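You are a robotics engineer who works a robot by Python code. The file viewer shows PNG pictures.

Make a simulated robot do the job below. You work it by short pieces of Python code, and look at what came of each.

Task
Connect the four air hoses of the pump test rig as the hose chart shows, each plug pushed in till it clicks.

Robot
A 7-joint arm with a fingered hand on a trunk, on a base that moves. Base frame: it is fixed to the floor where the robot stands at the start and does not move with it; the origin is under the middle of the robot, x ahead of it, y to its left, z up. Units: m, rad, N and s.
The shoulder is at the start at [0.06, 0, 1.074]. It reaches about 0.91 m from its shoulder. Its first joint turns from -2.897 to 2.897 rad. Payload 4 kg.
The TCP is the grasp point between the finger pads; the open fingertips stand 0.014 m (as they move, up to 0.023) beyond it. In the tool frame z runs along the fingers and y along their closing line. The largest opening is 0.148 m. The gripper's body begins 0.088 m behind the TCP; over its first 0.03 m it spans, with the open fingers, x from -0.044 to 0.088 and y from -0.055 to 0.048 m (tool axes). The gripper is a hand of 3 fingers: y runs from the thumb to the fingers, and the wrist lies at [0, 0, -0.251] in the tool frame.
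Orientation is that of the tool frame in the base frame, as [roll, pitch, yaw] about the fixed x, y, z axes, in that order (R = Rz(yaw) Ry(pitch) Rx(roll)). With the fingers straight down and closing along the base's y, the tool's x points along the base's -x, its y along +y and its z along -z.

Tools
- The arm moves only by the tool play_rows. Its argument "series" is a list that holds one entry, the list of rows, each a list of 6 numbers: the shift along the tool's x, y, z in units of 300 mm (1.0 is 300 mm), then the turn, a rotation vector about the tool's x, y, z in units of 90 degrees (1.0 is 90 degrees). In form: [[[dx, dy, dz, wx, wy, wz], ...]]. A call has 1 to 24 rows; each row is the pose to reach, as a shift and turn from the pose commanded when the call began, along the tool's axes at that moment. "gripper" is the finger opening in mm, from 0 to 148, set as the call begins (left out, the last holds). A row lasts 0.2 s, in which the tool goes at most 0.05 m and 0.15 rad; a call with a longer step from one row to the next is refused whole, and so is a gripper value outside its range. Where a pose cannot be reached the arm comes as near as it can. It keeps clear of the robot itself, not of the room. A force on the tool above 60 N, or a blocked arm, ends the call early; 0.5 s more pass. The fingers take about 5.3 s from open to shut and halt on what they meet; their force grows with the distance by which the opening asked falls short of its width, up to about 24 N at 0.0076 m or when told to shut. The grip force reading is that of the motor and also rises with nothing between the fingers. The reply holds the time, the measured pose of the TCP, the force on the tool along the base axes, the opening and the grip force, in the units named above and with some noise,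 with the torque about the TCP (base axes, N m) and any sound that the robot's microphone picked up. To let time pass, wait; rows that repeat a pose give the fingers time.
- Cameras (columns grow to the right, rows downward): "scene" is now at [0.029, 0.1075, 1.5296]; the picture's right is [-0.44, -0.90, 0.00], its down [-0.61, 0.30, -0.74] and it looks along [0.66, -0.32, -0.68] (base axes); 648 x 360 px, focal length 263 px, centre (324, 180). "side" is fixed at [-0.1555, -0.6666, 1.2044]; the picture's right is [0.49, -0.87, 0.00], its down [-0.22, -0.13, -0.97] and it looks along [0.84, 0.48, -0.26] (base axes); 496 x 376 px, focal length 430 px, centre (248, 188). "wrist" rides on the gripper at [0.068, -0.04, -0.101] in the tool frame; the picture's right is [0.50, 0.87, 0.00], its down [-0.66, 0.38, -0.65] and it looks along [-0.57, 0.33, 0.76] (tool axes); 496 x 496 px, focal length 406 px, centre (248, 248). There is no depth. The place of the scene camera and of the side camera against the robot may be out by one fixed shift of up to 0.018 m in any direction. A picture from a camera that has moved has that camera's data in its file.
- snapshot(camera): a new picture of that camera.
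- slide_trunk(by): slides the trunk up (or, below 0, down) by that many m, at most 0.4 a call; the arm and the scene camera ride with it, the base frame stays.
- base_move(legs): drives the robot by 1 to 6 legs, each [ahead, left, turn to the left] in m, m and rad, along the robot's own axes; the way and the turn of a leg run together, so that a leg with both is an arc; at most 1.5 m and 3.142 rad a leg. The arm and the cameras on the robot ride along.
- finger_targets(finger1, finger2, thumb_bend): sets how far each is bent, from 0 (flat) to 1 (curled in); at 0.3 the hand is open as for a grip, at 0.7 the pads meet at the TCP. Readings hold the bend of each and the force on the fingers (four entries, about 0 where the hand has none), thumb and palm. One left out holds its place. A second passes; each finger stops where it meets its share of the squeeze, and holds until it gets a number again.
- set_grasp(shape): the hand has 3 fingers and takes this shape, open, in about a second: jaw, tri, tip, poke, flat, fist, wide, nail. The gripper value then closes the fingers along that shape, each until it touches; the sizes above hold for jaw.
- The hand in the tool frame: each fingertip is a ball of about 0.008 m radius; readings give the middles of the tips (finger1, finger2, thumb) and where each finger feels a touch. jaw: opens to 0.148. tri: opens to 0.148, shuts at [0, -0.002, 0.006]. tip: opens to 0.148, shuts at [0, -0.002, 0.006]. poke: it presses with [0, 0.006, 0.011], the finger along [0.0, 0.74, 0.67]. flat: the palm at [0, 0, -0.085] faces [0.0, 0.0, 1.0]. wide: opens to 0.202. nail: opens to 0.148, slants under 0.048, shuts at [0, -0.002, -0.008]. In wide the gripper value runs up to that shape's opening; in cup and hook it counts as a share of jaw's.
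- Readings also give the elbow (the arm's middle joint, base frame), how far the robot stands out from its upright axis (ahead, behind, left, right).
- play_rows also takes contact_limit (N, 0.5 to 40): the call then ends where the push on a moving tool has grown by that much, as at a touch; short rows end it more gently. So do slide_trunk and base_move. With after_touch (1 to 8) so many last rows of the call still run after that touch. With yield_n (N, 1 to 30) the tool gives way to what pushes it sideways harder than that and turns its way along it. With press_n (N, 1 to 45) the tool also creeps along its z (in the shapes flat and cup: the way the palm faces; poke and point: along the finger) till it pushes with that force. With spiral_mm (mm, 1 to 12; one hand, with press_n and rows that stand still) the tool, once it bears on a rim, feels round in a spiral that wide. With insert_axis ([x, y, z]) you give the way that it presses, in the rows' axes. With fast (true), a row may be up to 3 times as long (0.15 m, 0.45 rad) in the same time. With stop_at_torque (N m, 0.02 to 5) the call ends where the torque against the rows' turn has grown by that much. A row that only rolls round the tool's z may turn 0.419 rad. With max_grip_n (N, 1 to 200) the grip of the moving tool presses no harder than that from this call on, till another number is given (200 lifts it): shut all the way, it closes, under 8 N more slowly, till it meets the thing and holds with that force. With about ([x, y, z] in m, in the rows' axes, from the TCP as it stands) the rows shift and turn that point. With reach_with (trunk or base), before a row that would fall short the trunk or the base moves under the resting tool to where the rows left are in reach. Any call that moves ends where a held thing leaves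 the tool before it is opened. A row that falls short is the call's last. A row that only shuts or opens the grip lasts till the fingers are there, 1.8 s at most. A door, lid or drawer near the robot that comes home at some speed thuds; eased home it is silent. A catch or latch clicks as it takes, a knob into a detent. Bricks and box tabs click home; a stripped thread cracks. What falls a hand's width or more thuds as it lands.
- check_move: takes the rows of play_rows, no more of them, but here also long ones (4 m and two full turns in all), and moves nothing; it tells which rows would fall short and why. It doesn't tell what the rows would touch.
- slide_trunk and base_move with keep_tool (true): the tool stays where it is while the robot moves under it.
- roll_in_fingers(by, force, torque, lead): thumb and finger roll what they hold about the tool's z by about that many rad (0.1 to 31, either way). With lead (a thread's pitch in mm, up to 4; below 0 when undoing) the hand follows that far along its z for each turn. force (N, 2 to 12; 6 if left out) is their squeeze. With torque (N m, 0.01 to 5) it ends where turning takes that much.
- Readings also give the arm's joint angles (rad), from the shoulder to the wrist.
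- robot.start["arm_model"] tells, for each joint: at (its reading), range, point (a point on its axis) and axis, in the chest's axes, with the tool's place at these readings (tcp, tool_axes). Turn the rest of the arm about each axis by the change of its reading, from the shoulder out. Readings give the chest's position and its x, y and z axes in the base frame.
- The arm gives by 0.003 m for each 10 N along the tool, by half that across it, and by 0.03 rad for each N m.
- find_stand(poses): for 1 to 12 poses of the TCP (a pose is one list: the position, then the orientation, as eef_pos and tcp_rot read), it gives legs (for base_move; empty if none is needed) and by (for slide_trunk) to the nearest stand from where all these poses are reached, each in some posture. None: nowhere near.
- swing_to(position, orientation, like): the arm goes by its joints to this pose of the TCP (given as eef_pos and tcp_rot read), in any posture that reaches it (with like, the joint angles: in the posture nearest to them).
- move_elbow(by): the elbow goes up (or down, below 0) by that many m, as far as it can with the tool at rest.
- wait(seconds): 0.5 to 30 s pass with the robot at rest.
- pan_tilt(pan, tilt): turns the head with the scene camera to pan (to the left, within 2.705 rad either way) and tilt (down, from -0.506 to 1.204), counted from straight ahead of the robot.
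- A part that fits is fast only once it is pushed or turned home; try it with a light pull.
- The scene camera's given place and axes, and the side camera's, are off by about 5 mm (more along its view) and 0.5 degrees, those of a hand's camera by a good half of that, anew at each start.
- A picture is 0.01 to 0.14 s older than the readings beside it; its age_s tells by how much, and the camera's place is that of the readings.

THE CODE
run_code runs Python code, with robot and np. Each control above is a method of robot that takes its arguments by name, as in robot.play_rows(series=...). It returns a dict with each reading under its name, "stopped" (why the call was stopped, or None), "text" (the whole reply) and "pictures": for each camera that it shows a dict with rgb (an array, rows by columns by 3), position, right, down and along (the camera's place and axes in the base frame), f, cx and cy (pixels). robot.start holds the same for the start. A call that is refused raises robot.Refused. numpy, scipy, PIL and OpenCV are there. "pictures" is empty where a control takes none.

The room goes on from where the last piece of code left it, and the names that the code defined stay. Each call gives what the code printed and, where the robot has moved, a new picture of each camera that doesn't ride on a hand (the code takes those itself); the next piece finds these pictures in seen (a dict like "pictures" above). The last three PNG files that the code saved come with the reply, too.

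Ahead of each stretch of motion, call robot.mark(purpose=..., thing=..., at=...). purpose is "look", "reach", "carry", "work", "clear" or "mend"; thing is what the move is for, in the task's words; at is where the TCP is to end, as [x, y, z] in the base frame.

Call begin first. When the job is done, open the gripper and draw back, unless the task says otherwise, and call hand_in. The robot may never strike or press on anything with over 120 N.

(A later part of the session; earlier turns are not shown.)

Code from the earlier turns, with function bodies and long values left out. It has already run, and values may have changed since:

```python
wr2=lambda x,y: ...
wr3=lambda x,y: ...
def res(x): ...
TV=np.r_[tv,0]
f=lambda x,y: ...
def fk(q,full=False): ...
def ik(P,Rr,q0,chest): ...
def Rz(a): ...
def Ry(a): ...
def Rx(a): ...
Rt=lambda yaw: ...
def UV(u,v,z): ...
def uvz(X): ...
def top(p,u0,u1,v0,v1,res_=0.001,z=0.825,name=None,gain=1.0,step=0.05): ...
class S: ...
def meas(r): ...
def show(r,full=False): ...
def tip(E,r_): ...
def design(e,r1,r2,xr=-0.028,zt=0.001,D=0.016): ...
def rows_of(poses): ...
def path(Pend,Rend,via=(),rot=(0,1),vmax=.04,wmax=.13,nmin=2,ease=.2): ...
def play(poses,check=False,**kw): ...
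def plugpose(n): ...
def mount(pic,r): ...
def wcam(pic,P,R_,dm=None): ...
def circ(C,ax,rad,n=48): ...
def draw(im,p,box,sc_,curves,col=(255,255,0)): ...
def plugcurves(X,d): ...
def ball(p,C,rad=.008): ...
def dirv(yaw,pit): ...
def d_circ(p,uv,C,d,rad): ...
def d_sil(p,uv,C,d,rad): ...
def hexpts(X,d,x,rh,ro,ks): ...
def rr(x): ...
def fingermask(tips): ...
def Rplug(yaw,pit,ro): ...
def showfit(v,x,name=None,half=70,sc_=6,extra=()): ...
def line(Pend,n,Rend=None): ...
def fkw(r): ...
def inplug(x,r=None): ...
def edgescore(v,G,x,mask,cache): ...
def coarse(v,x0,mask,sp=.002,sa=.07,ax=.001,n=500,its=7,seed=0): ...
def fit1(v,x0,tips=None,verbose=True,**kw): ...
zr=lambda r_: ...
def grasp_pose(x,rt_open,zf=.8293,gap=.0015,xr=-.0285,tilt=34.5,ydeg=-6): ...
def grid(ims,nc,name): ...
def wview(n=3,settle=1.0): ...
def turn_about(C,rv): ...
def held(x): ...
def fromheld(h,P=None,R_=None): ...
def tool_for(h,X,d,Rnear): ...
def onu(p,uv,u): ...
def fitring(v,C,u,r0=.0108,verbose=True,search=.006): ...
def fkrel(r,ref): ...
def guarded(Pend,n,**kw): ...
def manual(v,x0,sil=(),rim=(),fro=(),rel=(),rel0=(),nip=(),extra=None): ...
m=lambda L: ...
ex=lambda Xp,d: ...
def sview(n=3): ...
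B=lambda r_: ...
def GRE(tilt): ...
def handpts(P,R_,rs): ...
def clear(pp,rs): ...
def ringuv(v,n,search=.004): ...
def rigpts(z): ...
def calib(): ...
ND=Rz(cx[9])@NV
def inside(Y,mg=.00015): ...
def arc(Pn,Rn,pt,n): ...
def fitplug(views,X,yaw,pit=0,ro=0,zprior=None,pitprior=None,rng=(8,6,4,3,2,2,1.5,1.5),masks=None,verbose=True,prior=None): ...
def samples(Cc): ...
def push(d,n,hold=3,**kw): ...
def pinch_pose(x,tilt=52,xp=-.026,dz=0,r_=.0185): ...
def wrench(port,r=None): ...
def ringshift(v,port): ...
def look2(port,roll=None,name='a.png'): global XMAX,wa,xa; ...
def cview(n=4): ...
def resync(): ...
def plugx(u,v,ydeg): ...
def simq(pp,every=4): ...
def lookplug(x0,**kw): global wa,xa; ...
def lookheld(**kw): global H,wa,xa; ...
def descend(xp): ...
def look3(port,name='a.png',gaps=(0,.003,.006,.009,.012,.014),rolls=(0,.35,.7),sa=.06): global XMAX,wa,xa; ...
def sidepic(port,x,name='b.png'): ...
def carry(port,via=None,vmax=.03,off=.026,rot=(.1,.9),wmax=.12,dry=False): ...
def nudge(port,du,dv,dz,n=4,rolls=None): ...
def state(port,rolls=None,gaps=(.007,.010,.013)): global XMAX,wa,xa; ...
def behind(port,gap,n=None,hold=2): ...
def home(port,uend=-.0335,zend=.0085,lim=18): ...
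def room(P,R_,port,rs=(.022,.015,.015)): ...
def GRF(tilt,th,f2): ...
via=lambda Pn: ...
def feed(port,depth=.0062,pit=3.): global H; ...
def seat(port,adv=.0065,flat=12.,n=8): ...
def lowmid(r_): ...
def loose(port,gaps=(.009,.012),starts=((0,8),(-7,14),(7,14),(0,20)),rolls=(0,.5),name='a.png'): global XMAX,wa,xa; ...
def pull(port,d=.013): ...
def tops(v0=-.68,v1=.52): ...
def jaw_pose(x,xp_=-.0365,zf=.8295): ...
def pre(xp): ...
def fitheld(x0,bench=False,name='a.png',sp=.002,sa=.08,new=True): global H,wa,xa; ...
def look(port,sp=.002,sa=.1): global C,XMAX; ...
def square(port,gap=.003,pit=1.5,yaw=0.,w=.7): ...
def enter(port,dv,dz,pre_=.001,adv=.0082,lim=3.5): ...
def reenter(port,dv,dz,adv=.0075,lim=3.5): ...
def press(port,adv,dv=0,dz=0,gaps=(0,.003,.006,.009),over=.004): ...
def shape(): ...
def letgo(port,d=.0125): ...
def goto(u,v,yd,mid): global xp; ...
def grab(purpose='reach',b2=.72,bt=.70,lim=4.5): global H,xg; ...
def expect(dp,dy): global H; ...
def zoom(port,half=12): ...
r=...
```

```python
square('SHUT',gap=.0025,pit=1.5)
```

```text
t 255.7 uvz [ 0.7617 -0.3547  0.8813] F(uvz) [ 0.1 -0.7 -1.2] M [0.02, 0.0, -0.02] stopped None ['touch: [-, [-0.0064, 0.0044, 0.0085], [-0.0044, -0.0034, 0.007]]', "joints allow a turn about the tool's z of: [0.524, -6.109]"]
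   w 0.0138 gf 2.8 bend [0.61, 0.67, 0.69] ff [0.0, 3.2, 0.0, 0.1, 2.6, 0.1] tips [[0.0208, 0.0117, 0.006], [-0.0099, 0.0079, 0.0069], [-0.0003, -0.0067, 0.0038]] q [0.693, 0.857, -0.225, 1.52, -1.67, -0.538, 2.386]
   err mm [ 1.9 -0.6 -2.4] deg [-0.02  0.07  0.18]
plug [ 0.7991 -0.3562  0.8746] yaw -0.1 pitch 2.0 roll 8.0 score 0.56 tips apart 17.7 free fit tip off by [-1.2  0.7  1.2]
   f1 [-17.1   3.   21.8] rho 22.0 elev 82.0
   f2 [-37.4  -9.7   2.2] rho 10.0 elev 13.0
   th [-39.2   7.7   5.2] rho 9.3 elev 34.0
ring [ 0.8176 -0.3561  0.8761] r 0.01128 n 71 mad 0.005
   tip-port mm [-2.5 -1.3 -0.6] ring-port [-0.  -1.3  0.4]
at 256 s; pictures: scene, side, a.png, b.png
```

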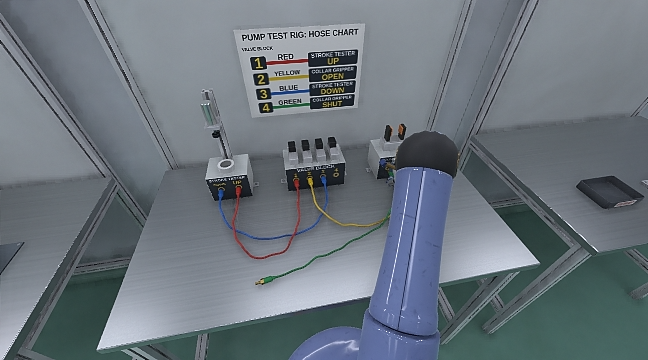

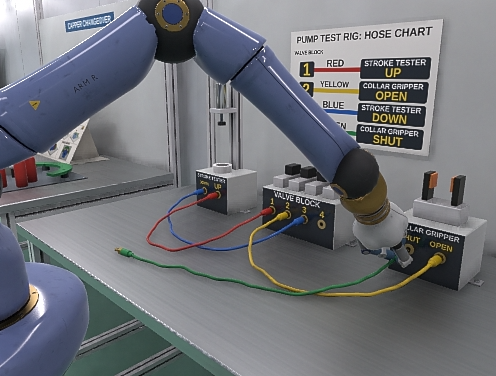

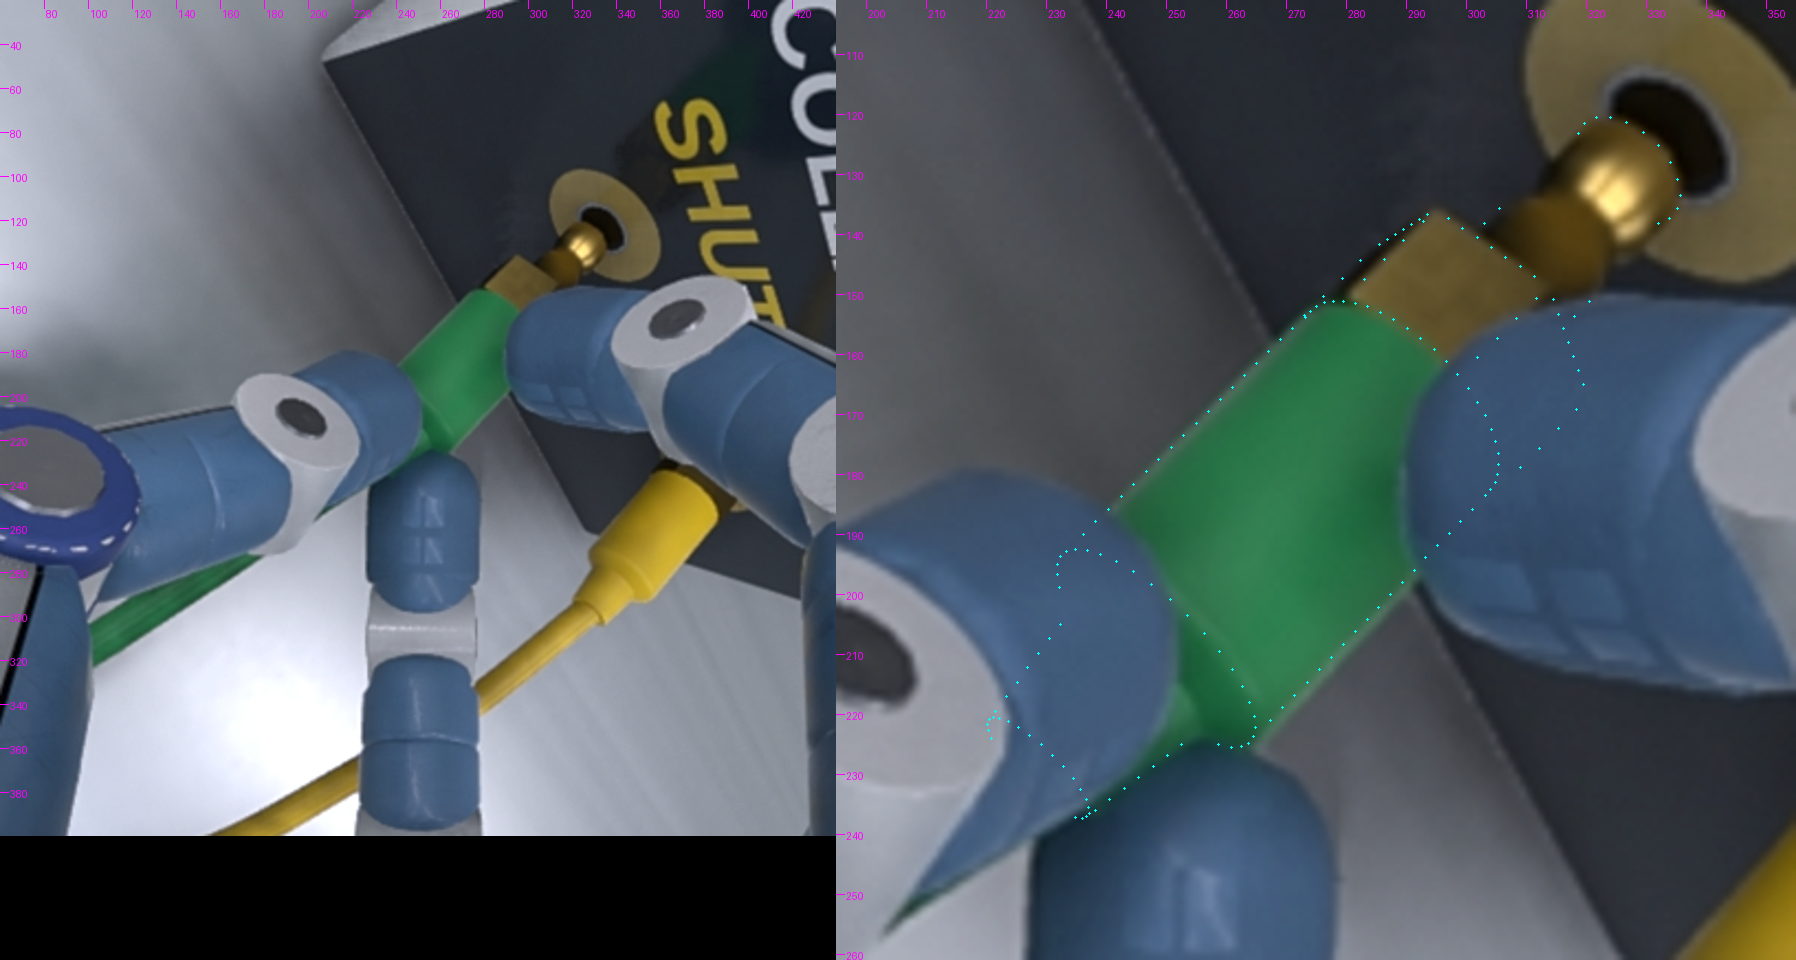

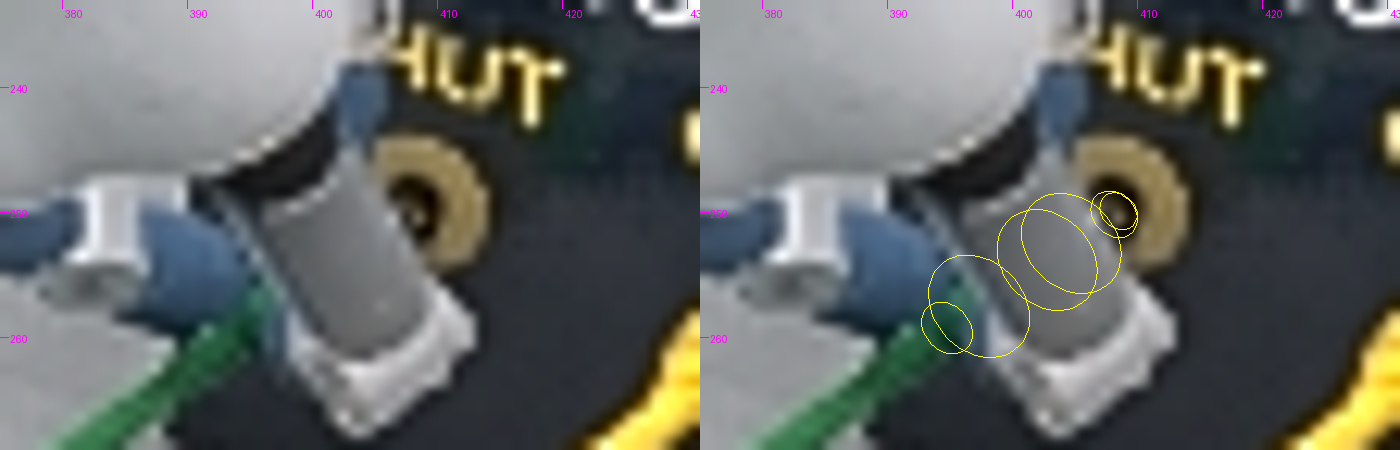

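```python
enter('SHUT',.0004,.0012,pre_=.001,adv=.0078)
```

```text
t 258.0 uvz [ 0.768  -0.3535  0.8822] F(uvz) [-1.1 -0.4 -0.3] M [0.0, -0.01, -0.02] stopped stopped in row 9: the force on the tool changed by as much as was asked; the commanded pose now lies on the row's line, as far along as the tool got ['mean force: [-3.53, 0.85, -0.53]', 'touch: [-, [-0.0078, 0.0038, 0.0095], [-0.0043, -0.004, 0.0065]]', "joints allow a turn about the tool's z of: [0.524, -6.109]", "stopped in row 9: the force on the tool changed by as much as was asked; the commanded pose now lies on the row's line, as far along as the tool got"]
   w 0.0138 gf 3.1 bend [0.61, 0.67, 0.69] ff [0.0, 3.5, 0.0, 0.0, 3.0, 0.0] tips [[0.0208, 0.0117, 0.006], [-0.0108, 0.0082, 0.0072], [-0.0003, -0.0067, 0.0038]] q [0.681, 0.869, -0.234, 1.492, -1.688, -0.539, 2.421]
   err mm [-0.6  0.2 -2.7] deg [-0.02  0.07  0.18]
   fk-cmd mm [-1.7 -0.1  0.1]
   F [-3.6 -0.1 -0.5] M at mouth [ 0.003 -0.059 -0.01 ]
   shift [ 0.2  1.3 -0.6] gap mm 15.2 yaw -5.5 pitch -6.1 roll 9.0 score 0.46
   f1 [-15.8   0.4  17.3] rho 17.3 elev 89.0
   f2 [-31.9 -14.9  -5.5] rho 15.8 elev -20.0
   th [-35.7   3.   -2.3] rho 3.8 elev -37.0
at 258 s; pictures: scene, side, a.png, b.png
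```

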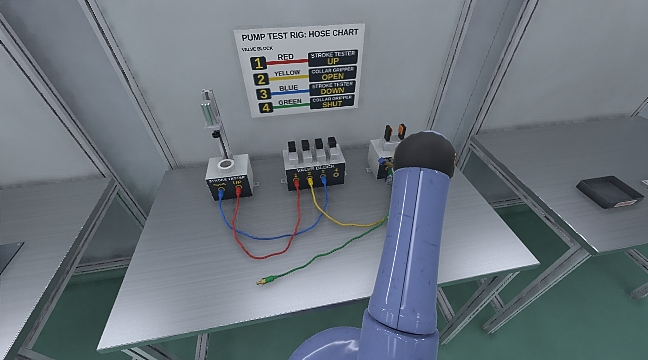

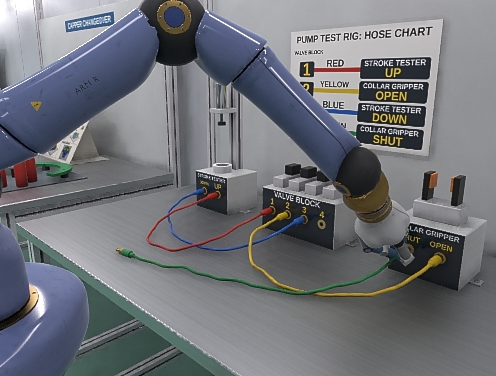

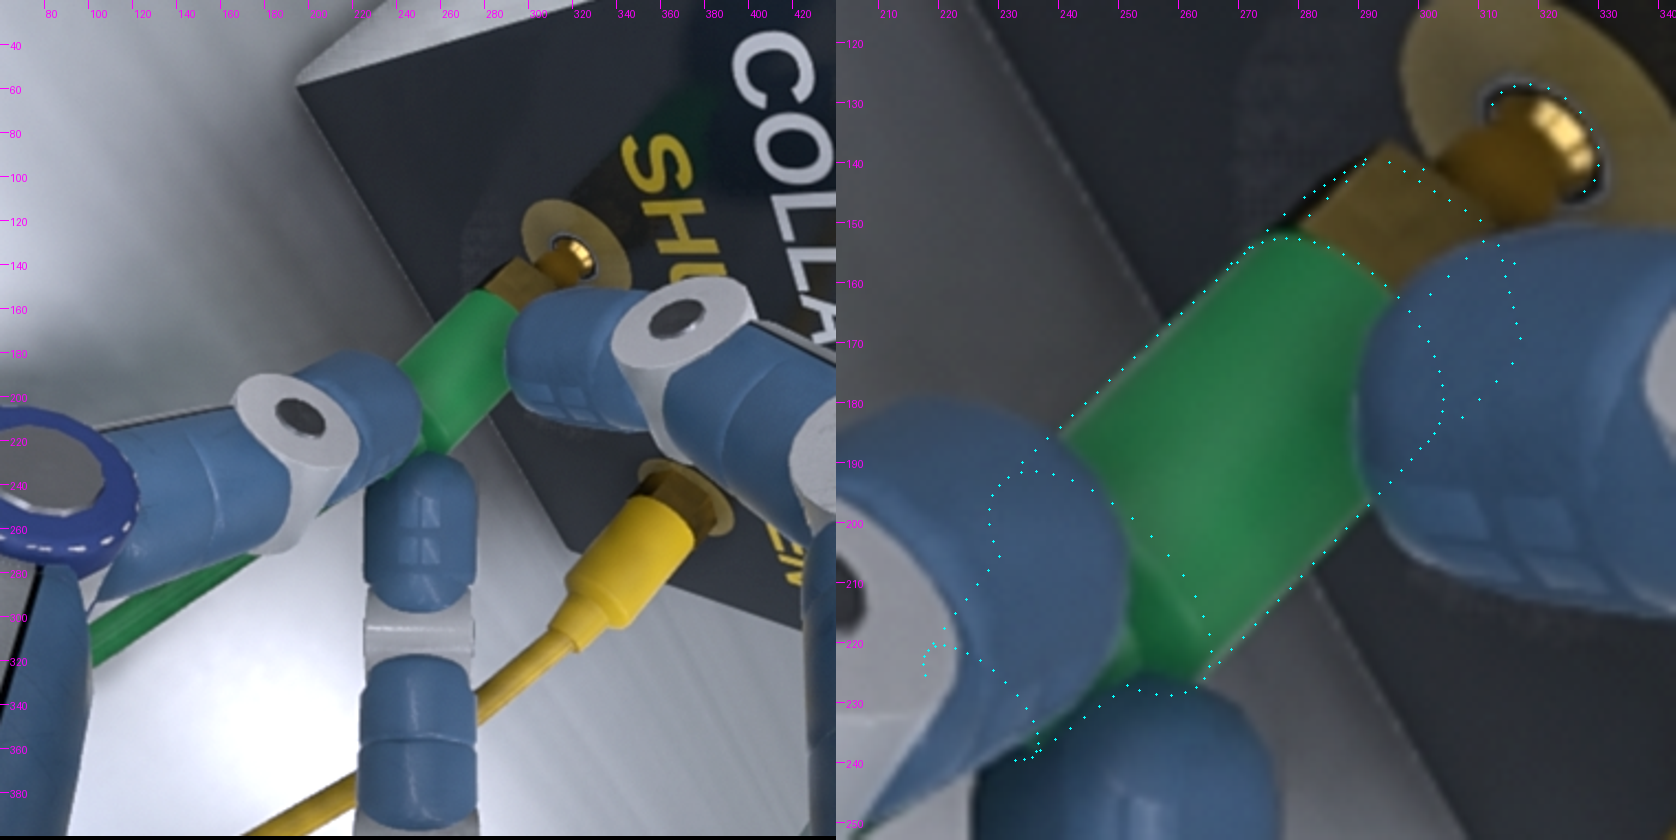

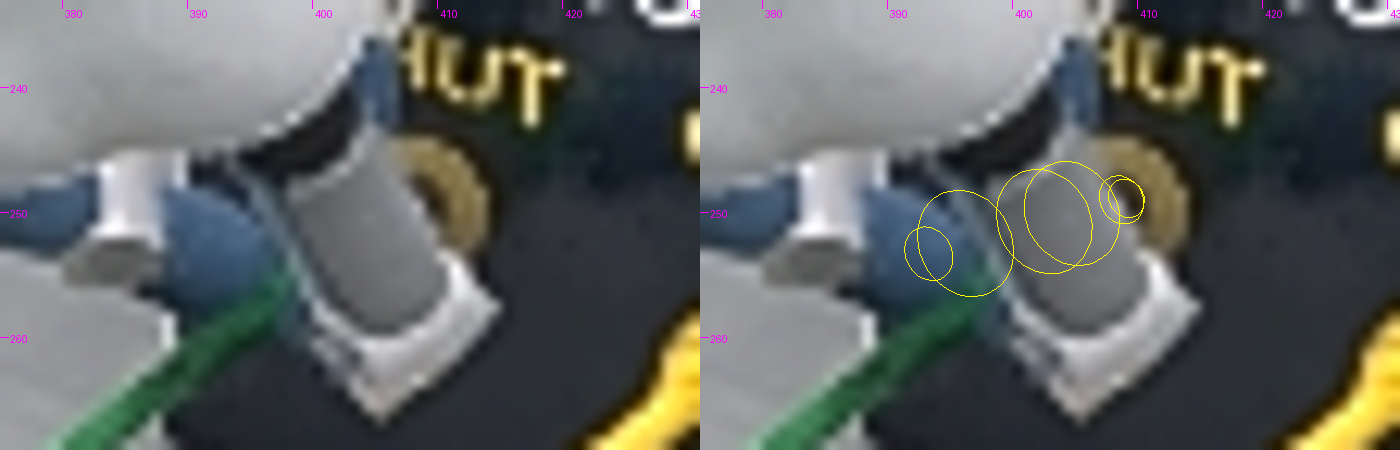

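```python
loose('SHUT',gaps=(.0105,.0115,.0125),starts=((0,2),(-1,3)),rolls=(np.radians(8),))
try:
    clear([(S.P+.0165*ND,S.R)],(0.022,0.015,0.015))
except Exception as e: print(e)
print(S.r['text'])
```

```text
shift [ 0.2  1.3 -0.6] gap mm 12.0 yaw -1.4 pitch 1.4 roll 10.0 score 0.47
   f1 [-16.5   2.5  21.4] rho 21.6 elev 83.0
   f2 [-36.5 -11.4   0.9] rho 11.4 elev 5.0
   th [-38.6   6.7   4.6] rho 8.1 elev 34.0
rows 1 lowest body 0.912 ('palm', 0) lowest 0.867 ('th', 0) max u 0.812 ('f1D', 0)
time: 258.0
eef_pos: [0.6478, -0.5433, 0.8822]
tcp_rot: [2.696, -0.639, 0.44]
force: [-1.2, -0.1, -0.3]
mean force: [-3.53, 0.85, -0.53]
moment: [0.0, -0.01, -0.02]
grip_width: 0.0138
grip_force: 3.1
shape: fingers
bend: [0.61, 0.67, 0.69]
finger forces: [0.0, 3.5, 0.0, 0.0, 3.0, 0.0]
fingertips: [[0.0208, 0.0117, 0.006], [-0.0108, 0.0082, 0.0072], [-0.0003, -0.0067, 0.0038]]
touch: [-, [-0.0078, 0.0038, 0.0095], [-0.0043, -0.004, 0.0065]]
joint angles: [0.681, 0.869, -0.234, 1.492, -1.688, -0.539, 2.421]
elbow: [0.3358, -0.2897, 1.2629]
joints allow a turn about the tool's z of: [0.524, -6.109]
trunk travel left (down, up): [-0.508, 0.082]
robot x, y, heading: [0.061, -0.1029, 0.0]
stands out: [0.622, 0.342, 0.315, 0.48]
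chest position: [0.0617, -0.1066, 1.0734]
chest axes: [[1.0, 0.0, 0.0], [0.0, 1.0, 0.0], [0.0, 0.0, 1.0]]
head pan, tilt: [-0.454, 0.744]
stopped in row 9: the force on the tool changed by as much as was asked; the commanded pose now lies on the row's line, as far along as the tool got
at 258 s; pictures: a.png, b.png
```

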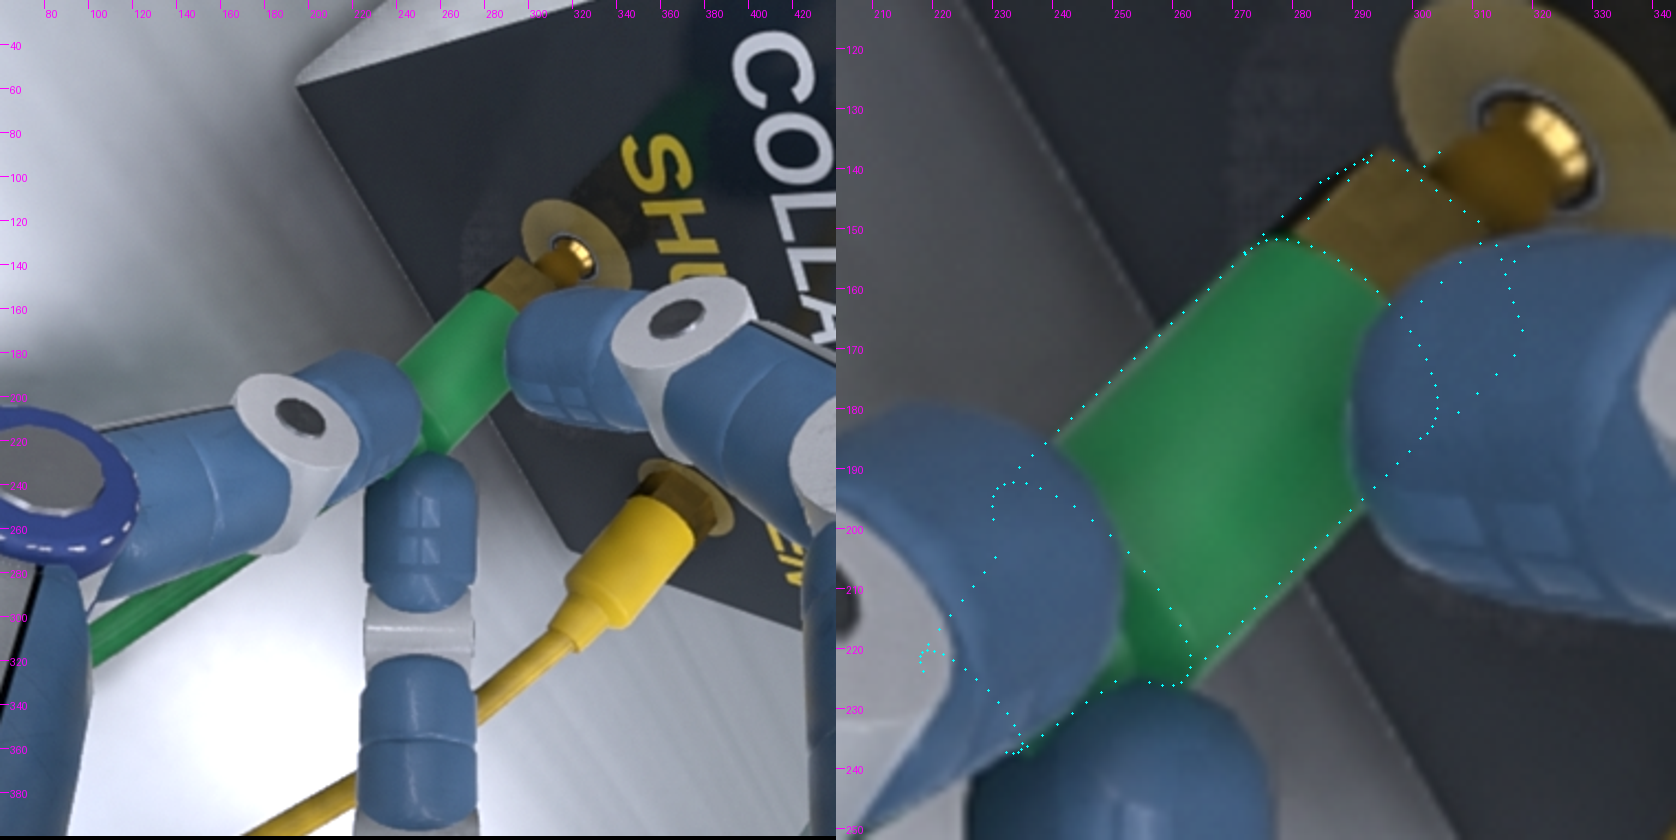

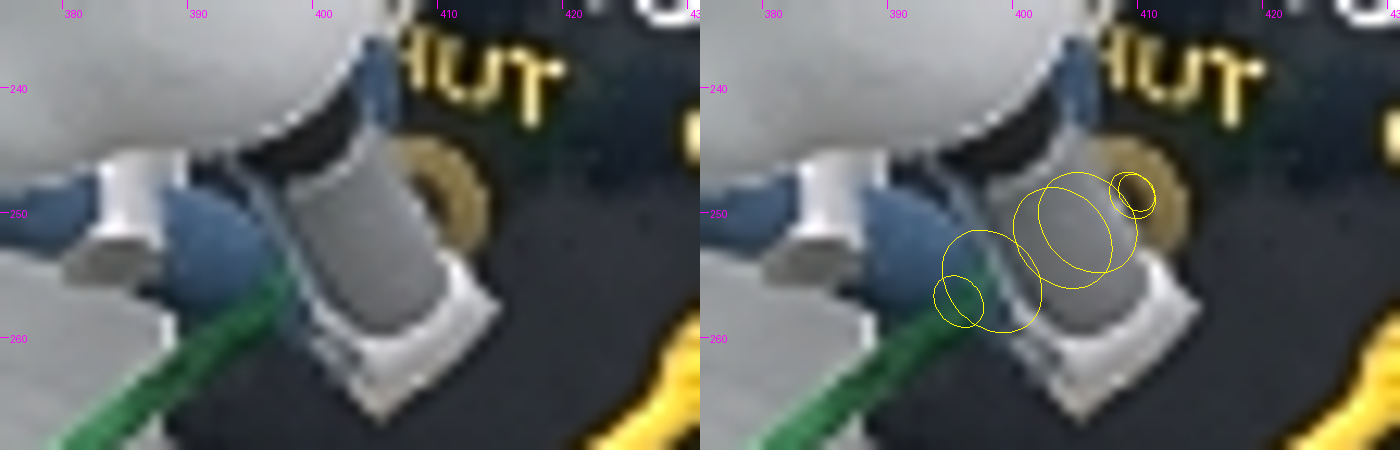

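```python
g=press('SHUT',.0168,-.0005,.0012,gaps=(0,.002,.005),over=.007)
print(g, [l for l in S.r['text'].split('\n') if 'heard' in l])
```

```text
t 260.6 uvz [ 0.7805 -0.3537  0.8875] F(uvz) [-12.7   1.1   2.1] M [0.04, 0.11, 0.05] stopped None ['mean force: [-11.77, 4.84, 1.77]', 'touch: [-, [-0.0091, 0.0029, 0.0106], [0.0001, -0.0049, 0.0098]]', "joints allow a turn about the tool's z of: [0.524, -6.109]", 'heard: snap']
   w 0.0139 gf 8.5 bend [0.61, 0.66, 0.7] ff [0.0, 3.7, 0.1, 0.0, 12.1, 0.1] tips [[0.0208, 0.0117, 0.006], [-0.012, 0.0054, 0.0065], [-0.0003, -0.0087, 0.0058]] q [0.658, 0.899, -0.26, 1.428, -1.738, -0.553, 2.505]
   err mm [-3.3  0.4  1.4] deg [-0.13  0.35  0.36]
   F [-12.6   1.6   1.8] M at mouth [-0.007  0.034  0.007]
   cam shift [-0.3  1.7 -1.3]
   gap mm 1.3 yaw -1.2 pitch 1.1 roll 13.0 score 0.43
   tips in plug [[-13.9, -0.3, 24.1], [-36.2, -12.6, 2.5], [-35.5, 5.6, 5.1]]
0.0012662950651571934 ['heard: snap']
at 261 s; pictures: scene, side, a.png, b.png
```

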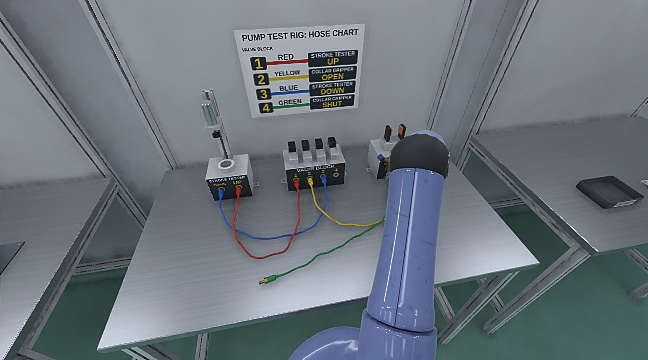

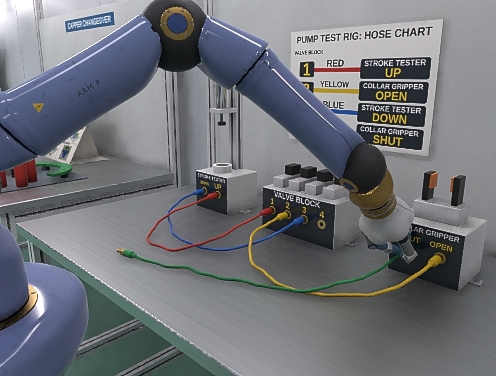

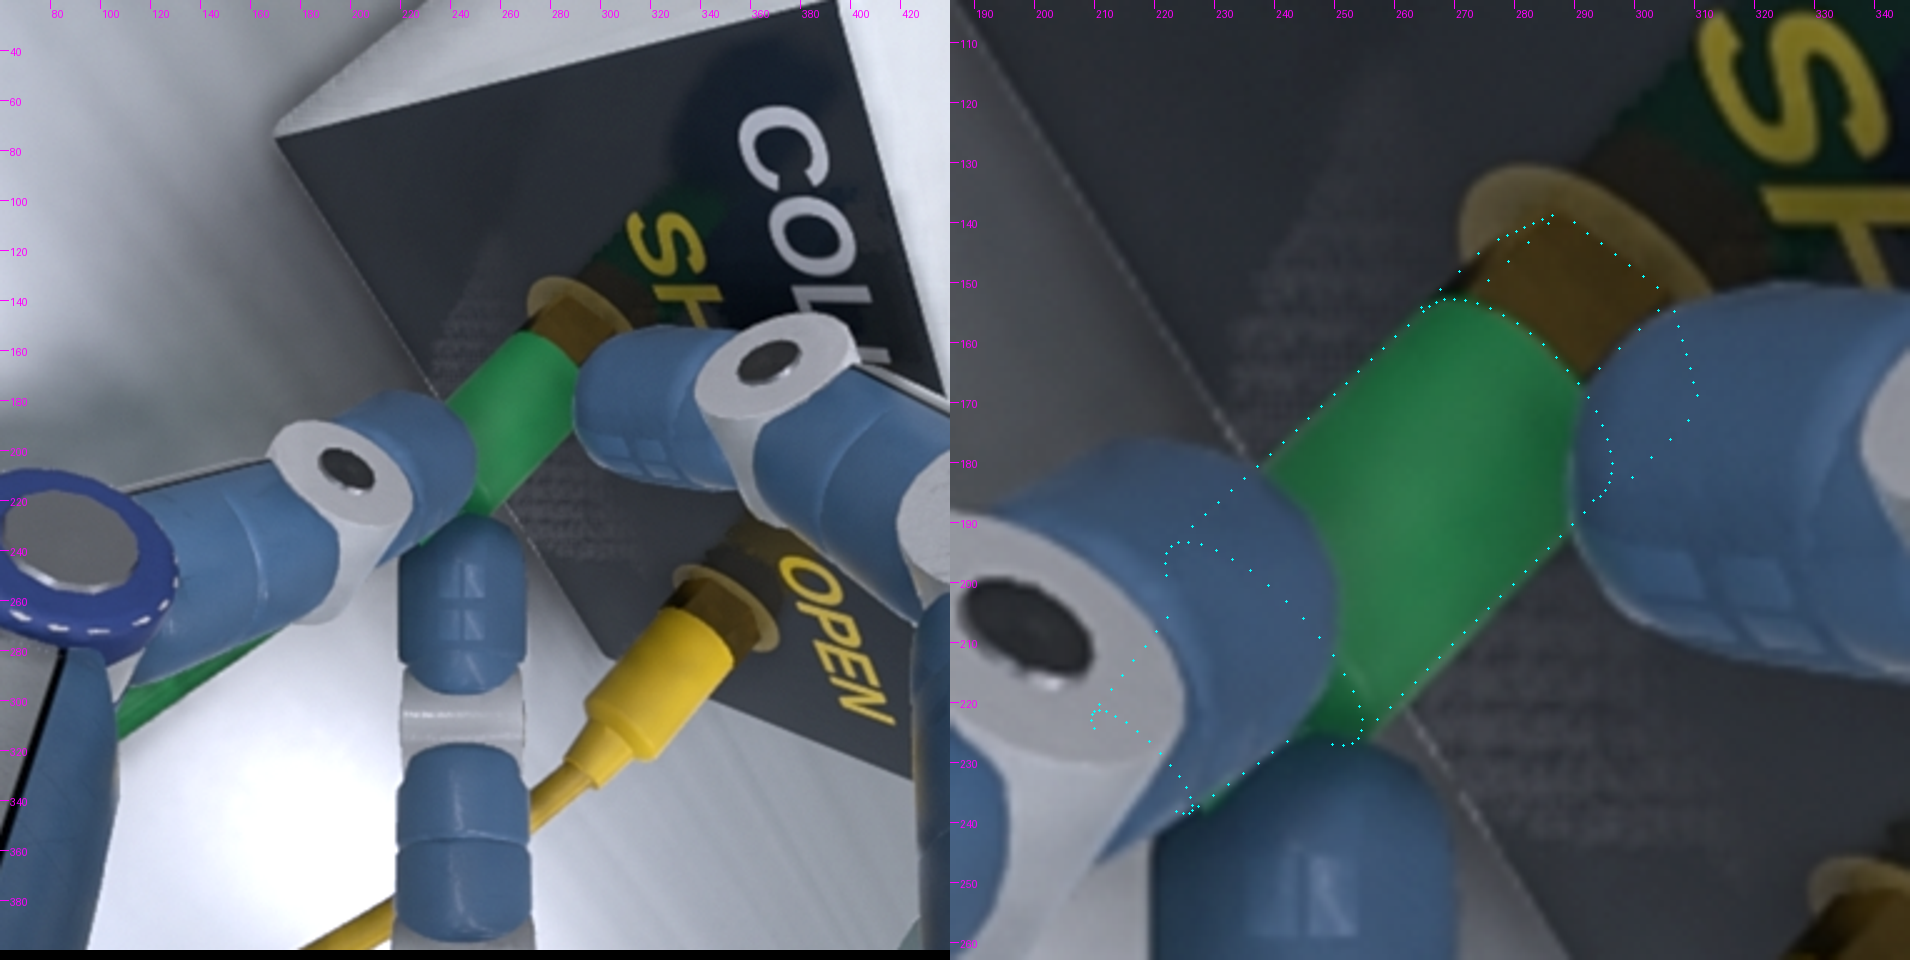

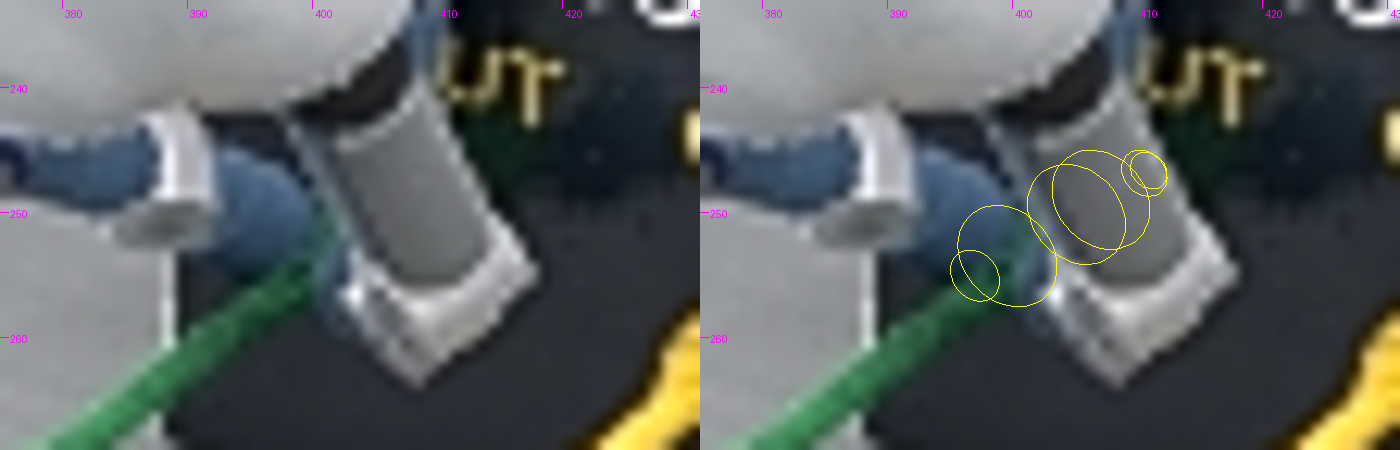

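```python
g=letgo('SHUT');print(g);tops()
```

```text
t 261.8 uvz [ 0.7753 -0.3528  0.8849] F(uvz) [4.3 0.8 2.9] M [-0.02, -0.07, 0.02] stopped None ['touch: [-, [-0.0068, 0.0035, 0.0086], [-0.0038, -0.0032, 0.0091]]', "joints allow a turn about the tool's z of: [0.524, -6.109]"]
   w 0.013 gf 2.8 bend [0.61, 0.67, 0.7] ff [0.0, 2.4, 0.0, 0.1, 2.9, 0.1] tips [[0.0208, 0.0117, 0.006], [-0.0104, 0.0078, 0.0063], [-0.0002, -0.006, 0.006]] q [0.672, 0.88, -0.243, 1.47, -1.696, -0.545, 2.442]
   err mm [ 4.   1.3 -1.2] deg [-0.01  0.    0.31]
   F [4.3 0.8 2.9] M at mouth [-0.002  0.09  -0.021]
t 262.9 uvz [ 0.7719 -0.3544  0.8846] F(uvz) [-0.4 -0.4 -0.7] M [-0.02, 0.02, -0.02] stopped None ['mean force: [1.26, -0.41, 0.9]']
   w 0.0192 gf 0.1 bend [0.61, 0.66, 0.66] ff [0.0, 0.1, 0.0, 0.0, 0.0, 0.0] tips [[0.0208, 0.0117, 0.006], [-0.0151, 0.0077, 0.0062], [0.0001, -0.0151, 0.0062]] q [0.672, 0.878, -0.244, 1.473, -1.698, -0.545, 2.443]
   err mm [ 0.6 -0.2 -1.5] deg [0.02 0.1  0.27]
   cam shift [ 0.6  0.9 -0.1]
   gap mm 0.8 yaw -0.6 pitch 1.1 roll 11.0 score 0.49
   f1 [-23.6   1.   23. ] rho 23.0 elev 87.0
   f2 [-47.3 -14.4   0.5] rho 14.4 elev 2.0
   th [-47.1  13.    1.7] rho 13.1 elev 7.0
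0.0008380029543304422
at 263 s; pictures: scene, side, a.png, b.png
```

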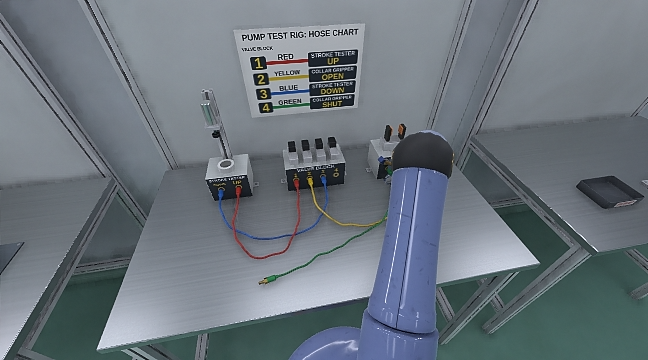

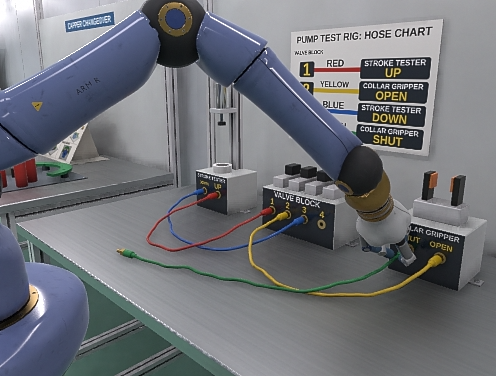

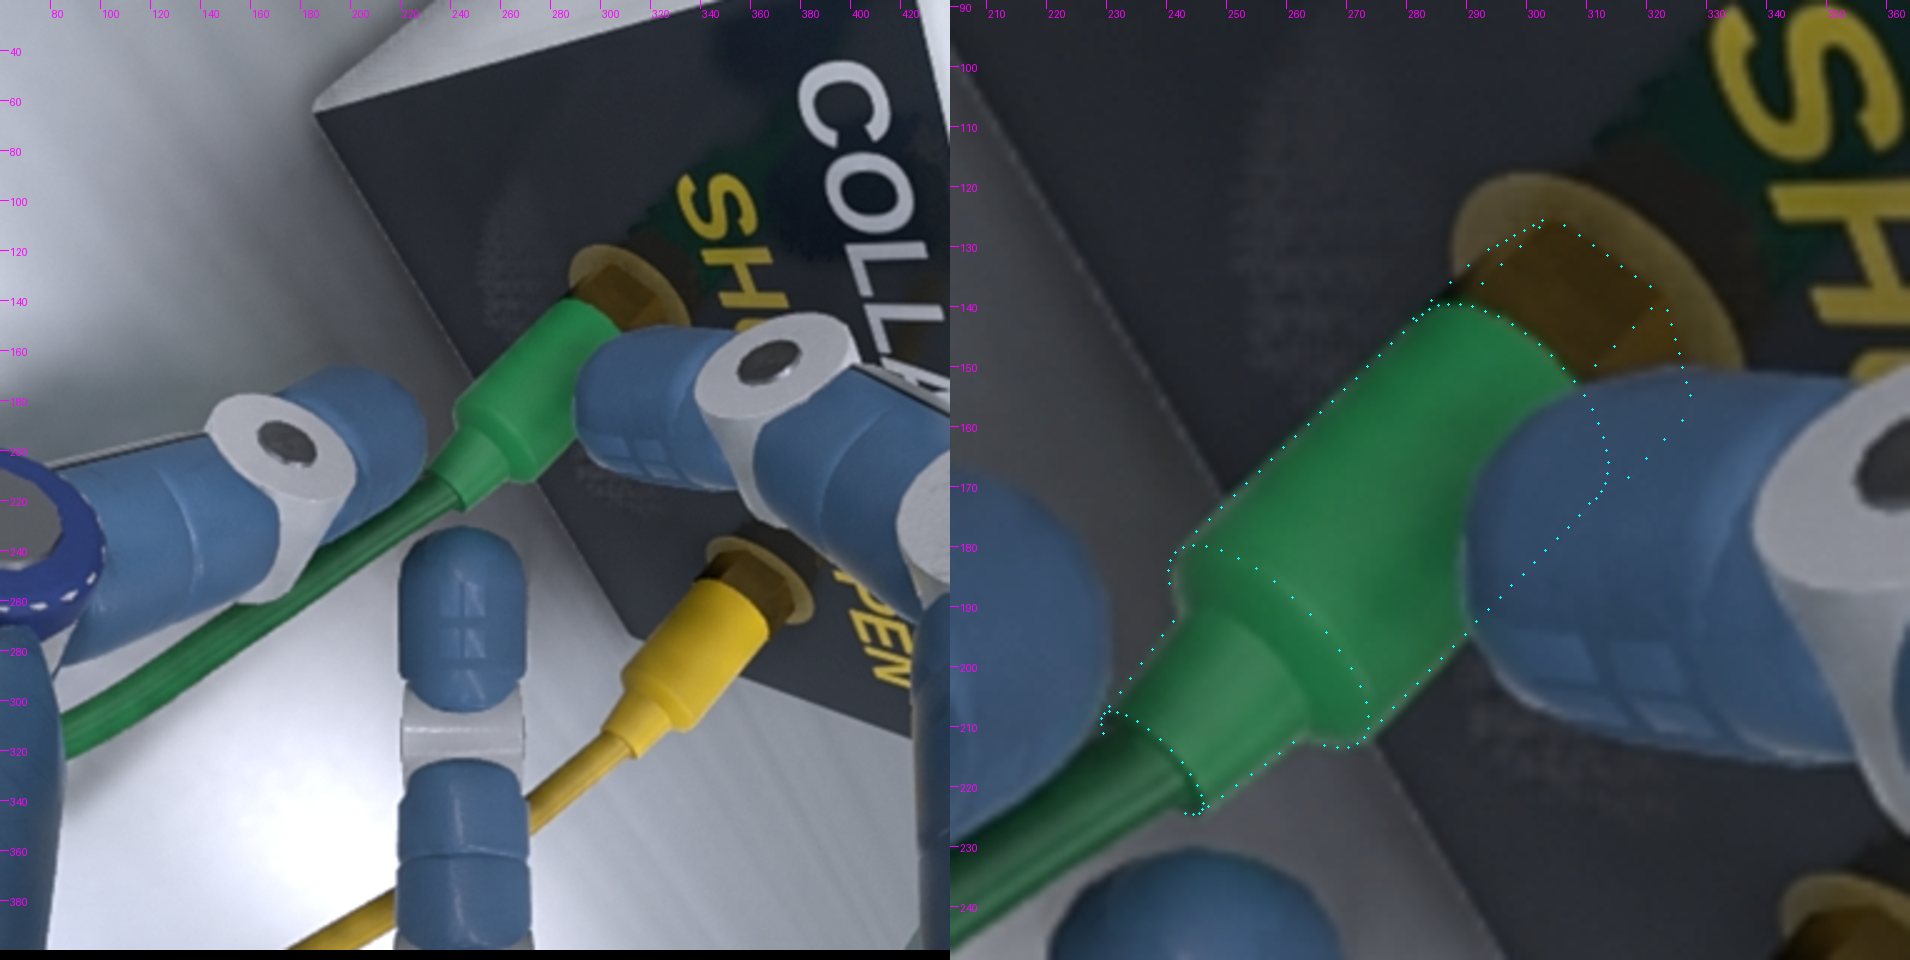

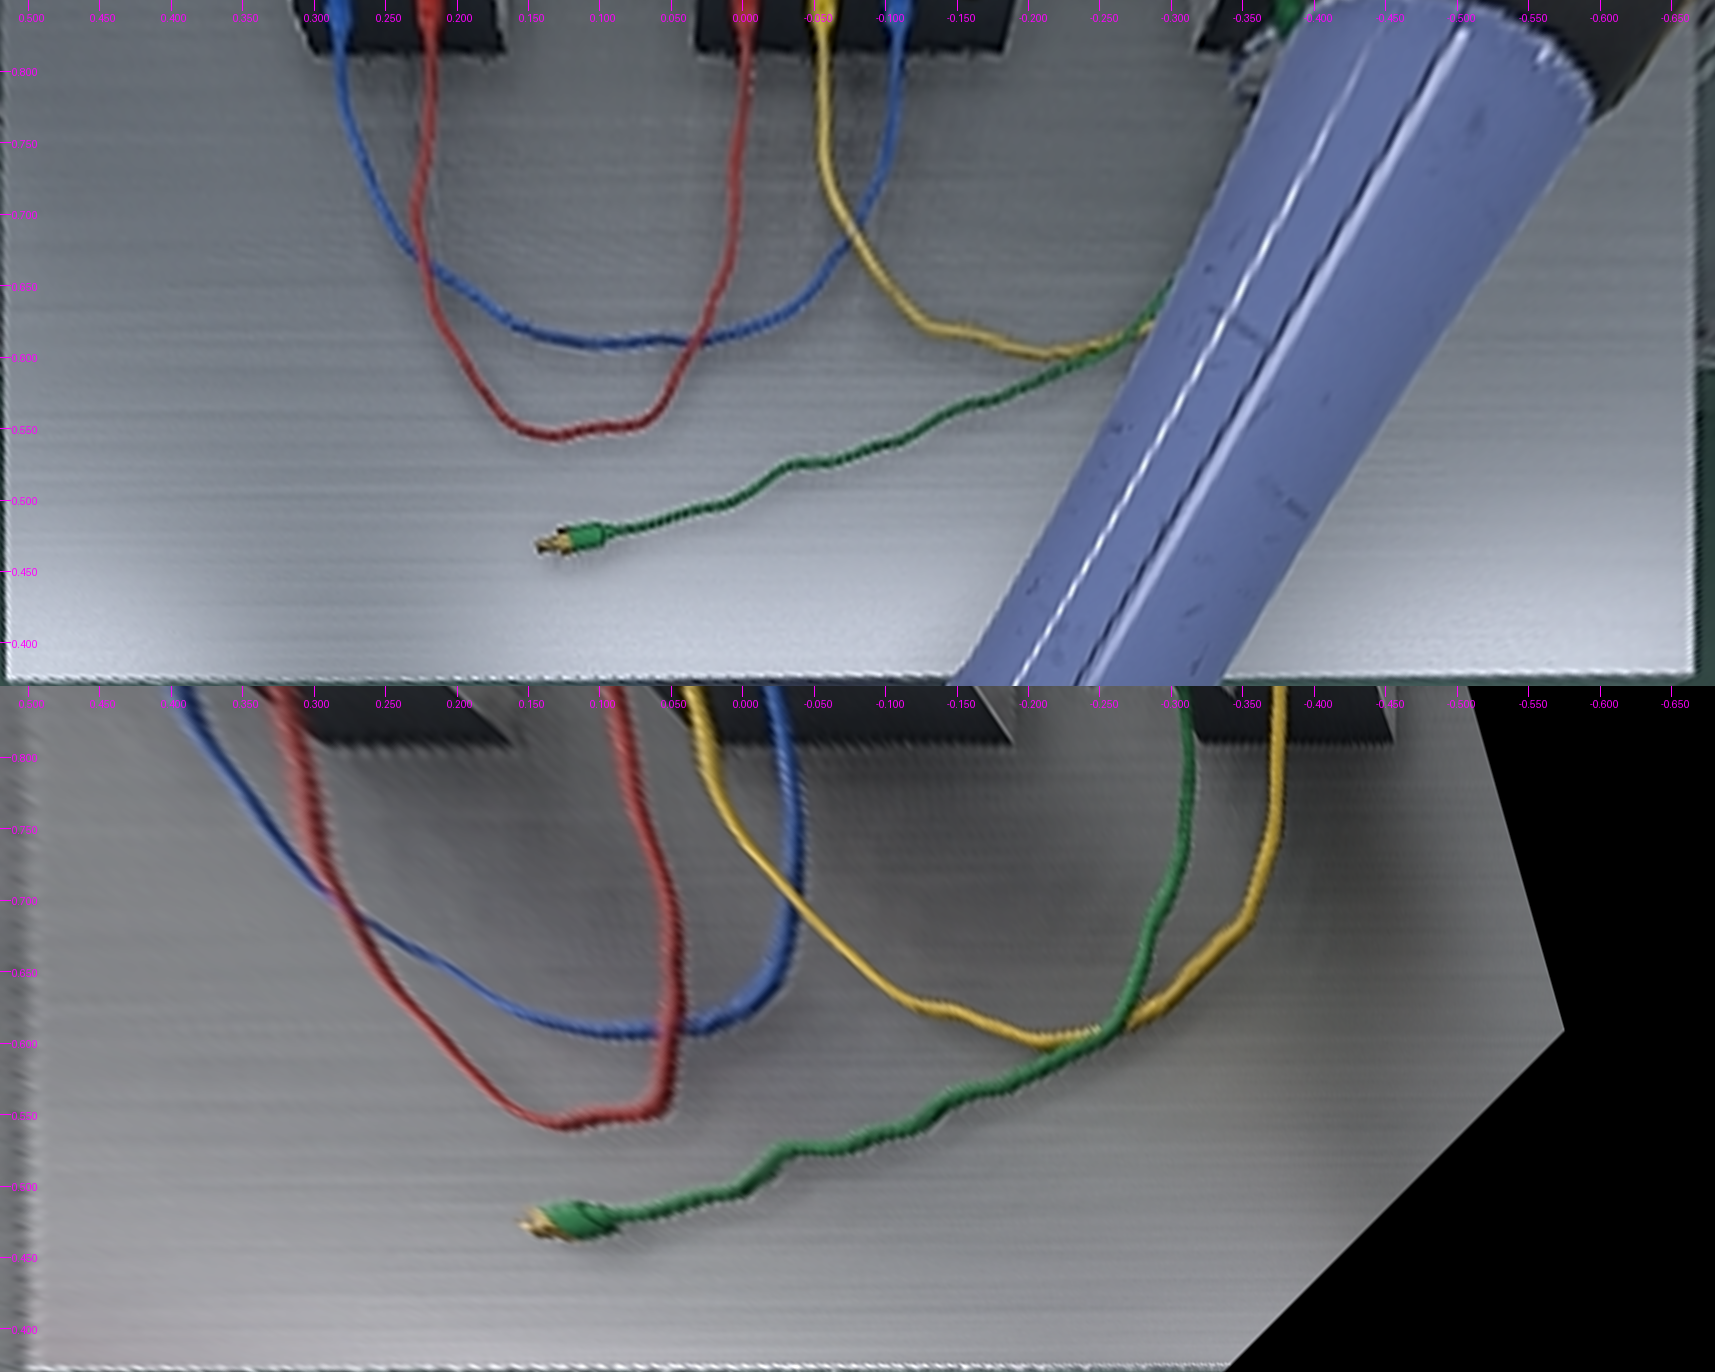

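```python
THING='green hose plug for port 4'
goto(.475,.110,101,[UV(.62,-.22,.945)])
```

```text
rows 23 lowest body 0.865 ('palm', 22) lowest 0.834 ('f2', 22) max u 0.799 ('f1D', 0)
every row is in reach
fingertips at the last pose, as now bent (base frame): [[0.486, -0.029, 0.866], [0.498, -0.049, 0.84], [0.472, -0.047, 0.841]]
   [ 0.69  0.7  -0.25  1.67 -1.73 -0.62  2.36] elbow [ 0.36 -0.18  1.31] 0.0
   [ 0.76  0.56 -0.2   1.9  -1.84 -0.9   2.02] elbow [ 0.33 -0.18  1.34] 0.0
   [ 0.76  0.55 -0.14  1.97 -2.03 -1.1   1.8 ] elbow [ 0.33 -0.17  1.34] 0.0
   [ 0.67  0.58 -0.05  2.01 -2.2  -1.19  1.62] elbow [ 0.34 -0.16  1.33] 0.0
   [ 0.51  0.65  0.09  2.11 -2.19 -1.06  1.48] elbow [ 0.37 -0.12  1.32] 0.0
   [ 0.49  0.72  0.12  2.14 -2.12 -0.97  1.41] elbow [ 0.39 -0.12  1.3 ] 0.0
t 268.1 uvz [0.4796 0.0821 0.8511] F(uvz) [1.3 0.7 0. ] M [0.01, 0.01, 0.03] stopped None ["joints allow a turn about the tool's z of: [1.745, -4.887]"]
   w 0.0197 gf 0.2 bend [0.61, 0.66, 0.66] ff [0.0, 0.0, 0.1, 0.1, 0.1, 0.0] tips [[0.0208, 0.0117, 0.006], [-0.0151, 0.0077, 0.0062], [-0.0004, -0.0159, 0.0062]] q [0.48, 0.726, 0.108, 2.131, -2.115, -0.986, 1.405]
   err mm [-0.8 -0.1 -0.4] deg [0.07 0.18 0.17]
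free fit [0.47   0.1271 0.8304] -1.0
plug [0.4707 0.1291 0.8286] yaw 102.24 pitch -0.13 roll -23.1 score 0.65
   f1 [-28.8   0.3  38.3] rho 38.3 elev 89.0
   f2 [-48.8 -13.7  11.7] rho 18.0 elev 40.0
   th [-47.6  14.1  12.4] rho 18.7 elev 41.0
at 268 s; pictures: scene, side, a.png
```

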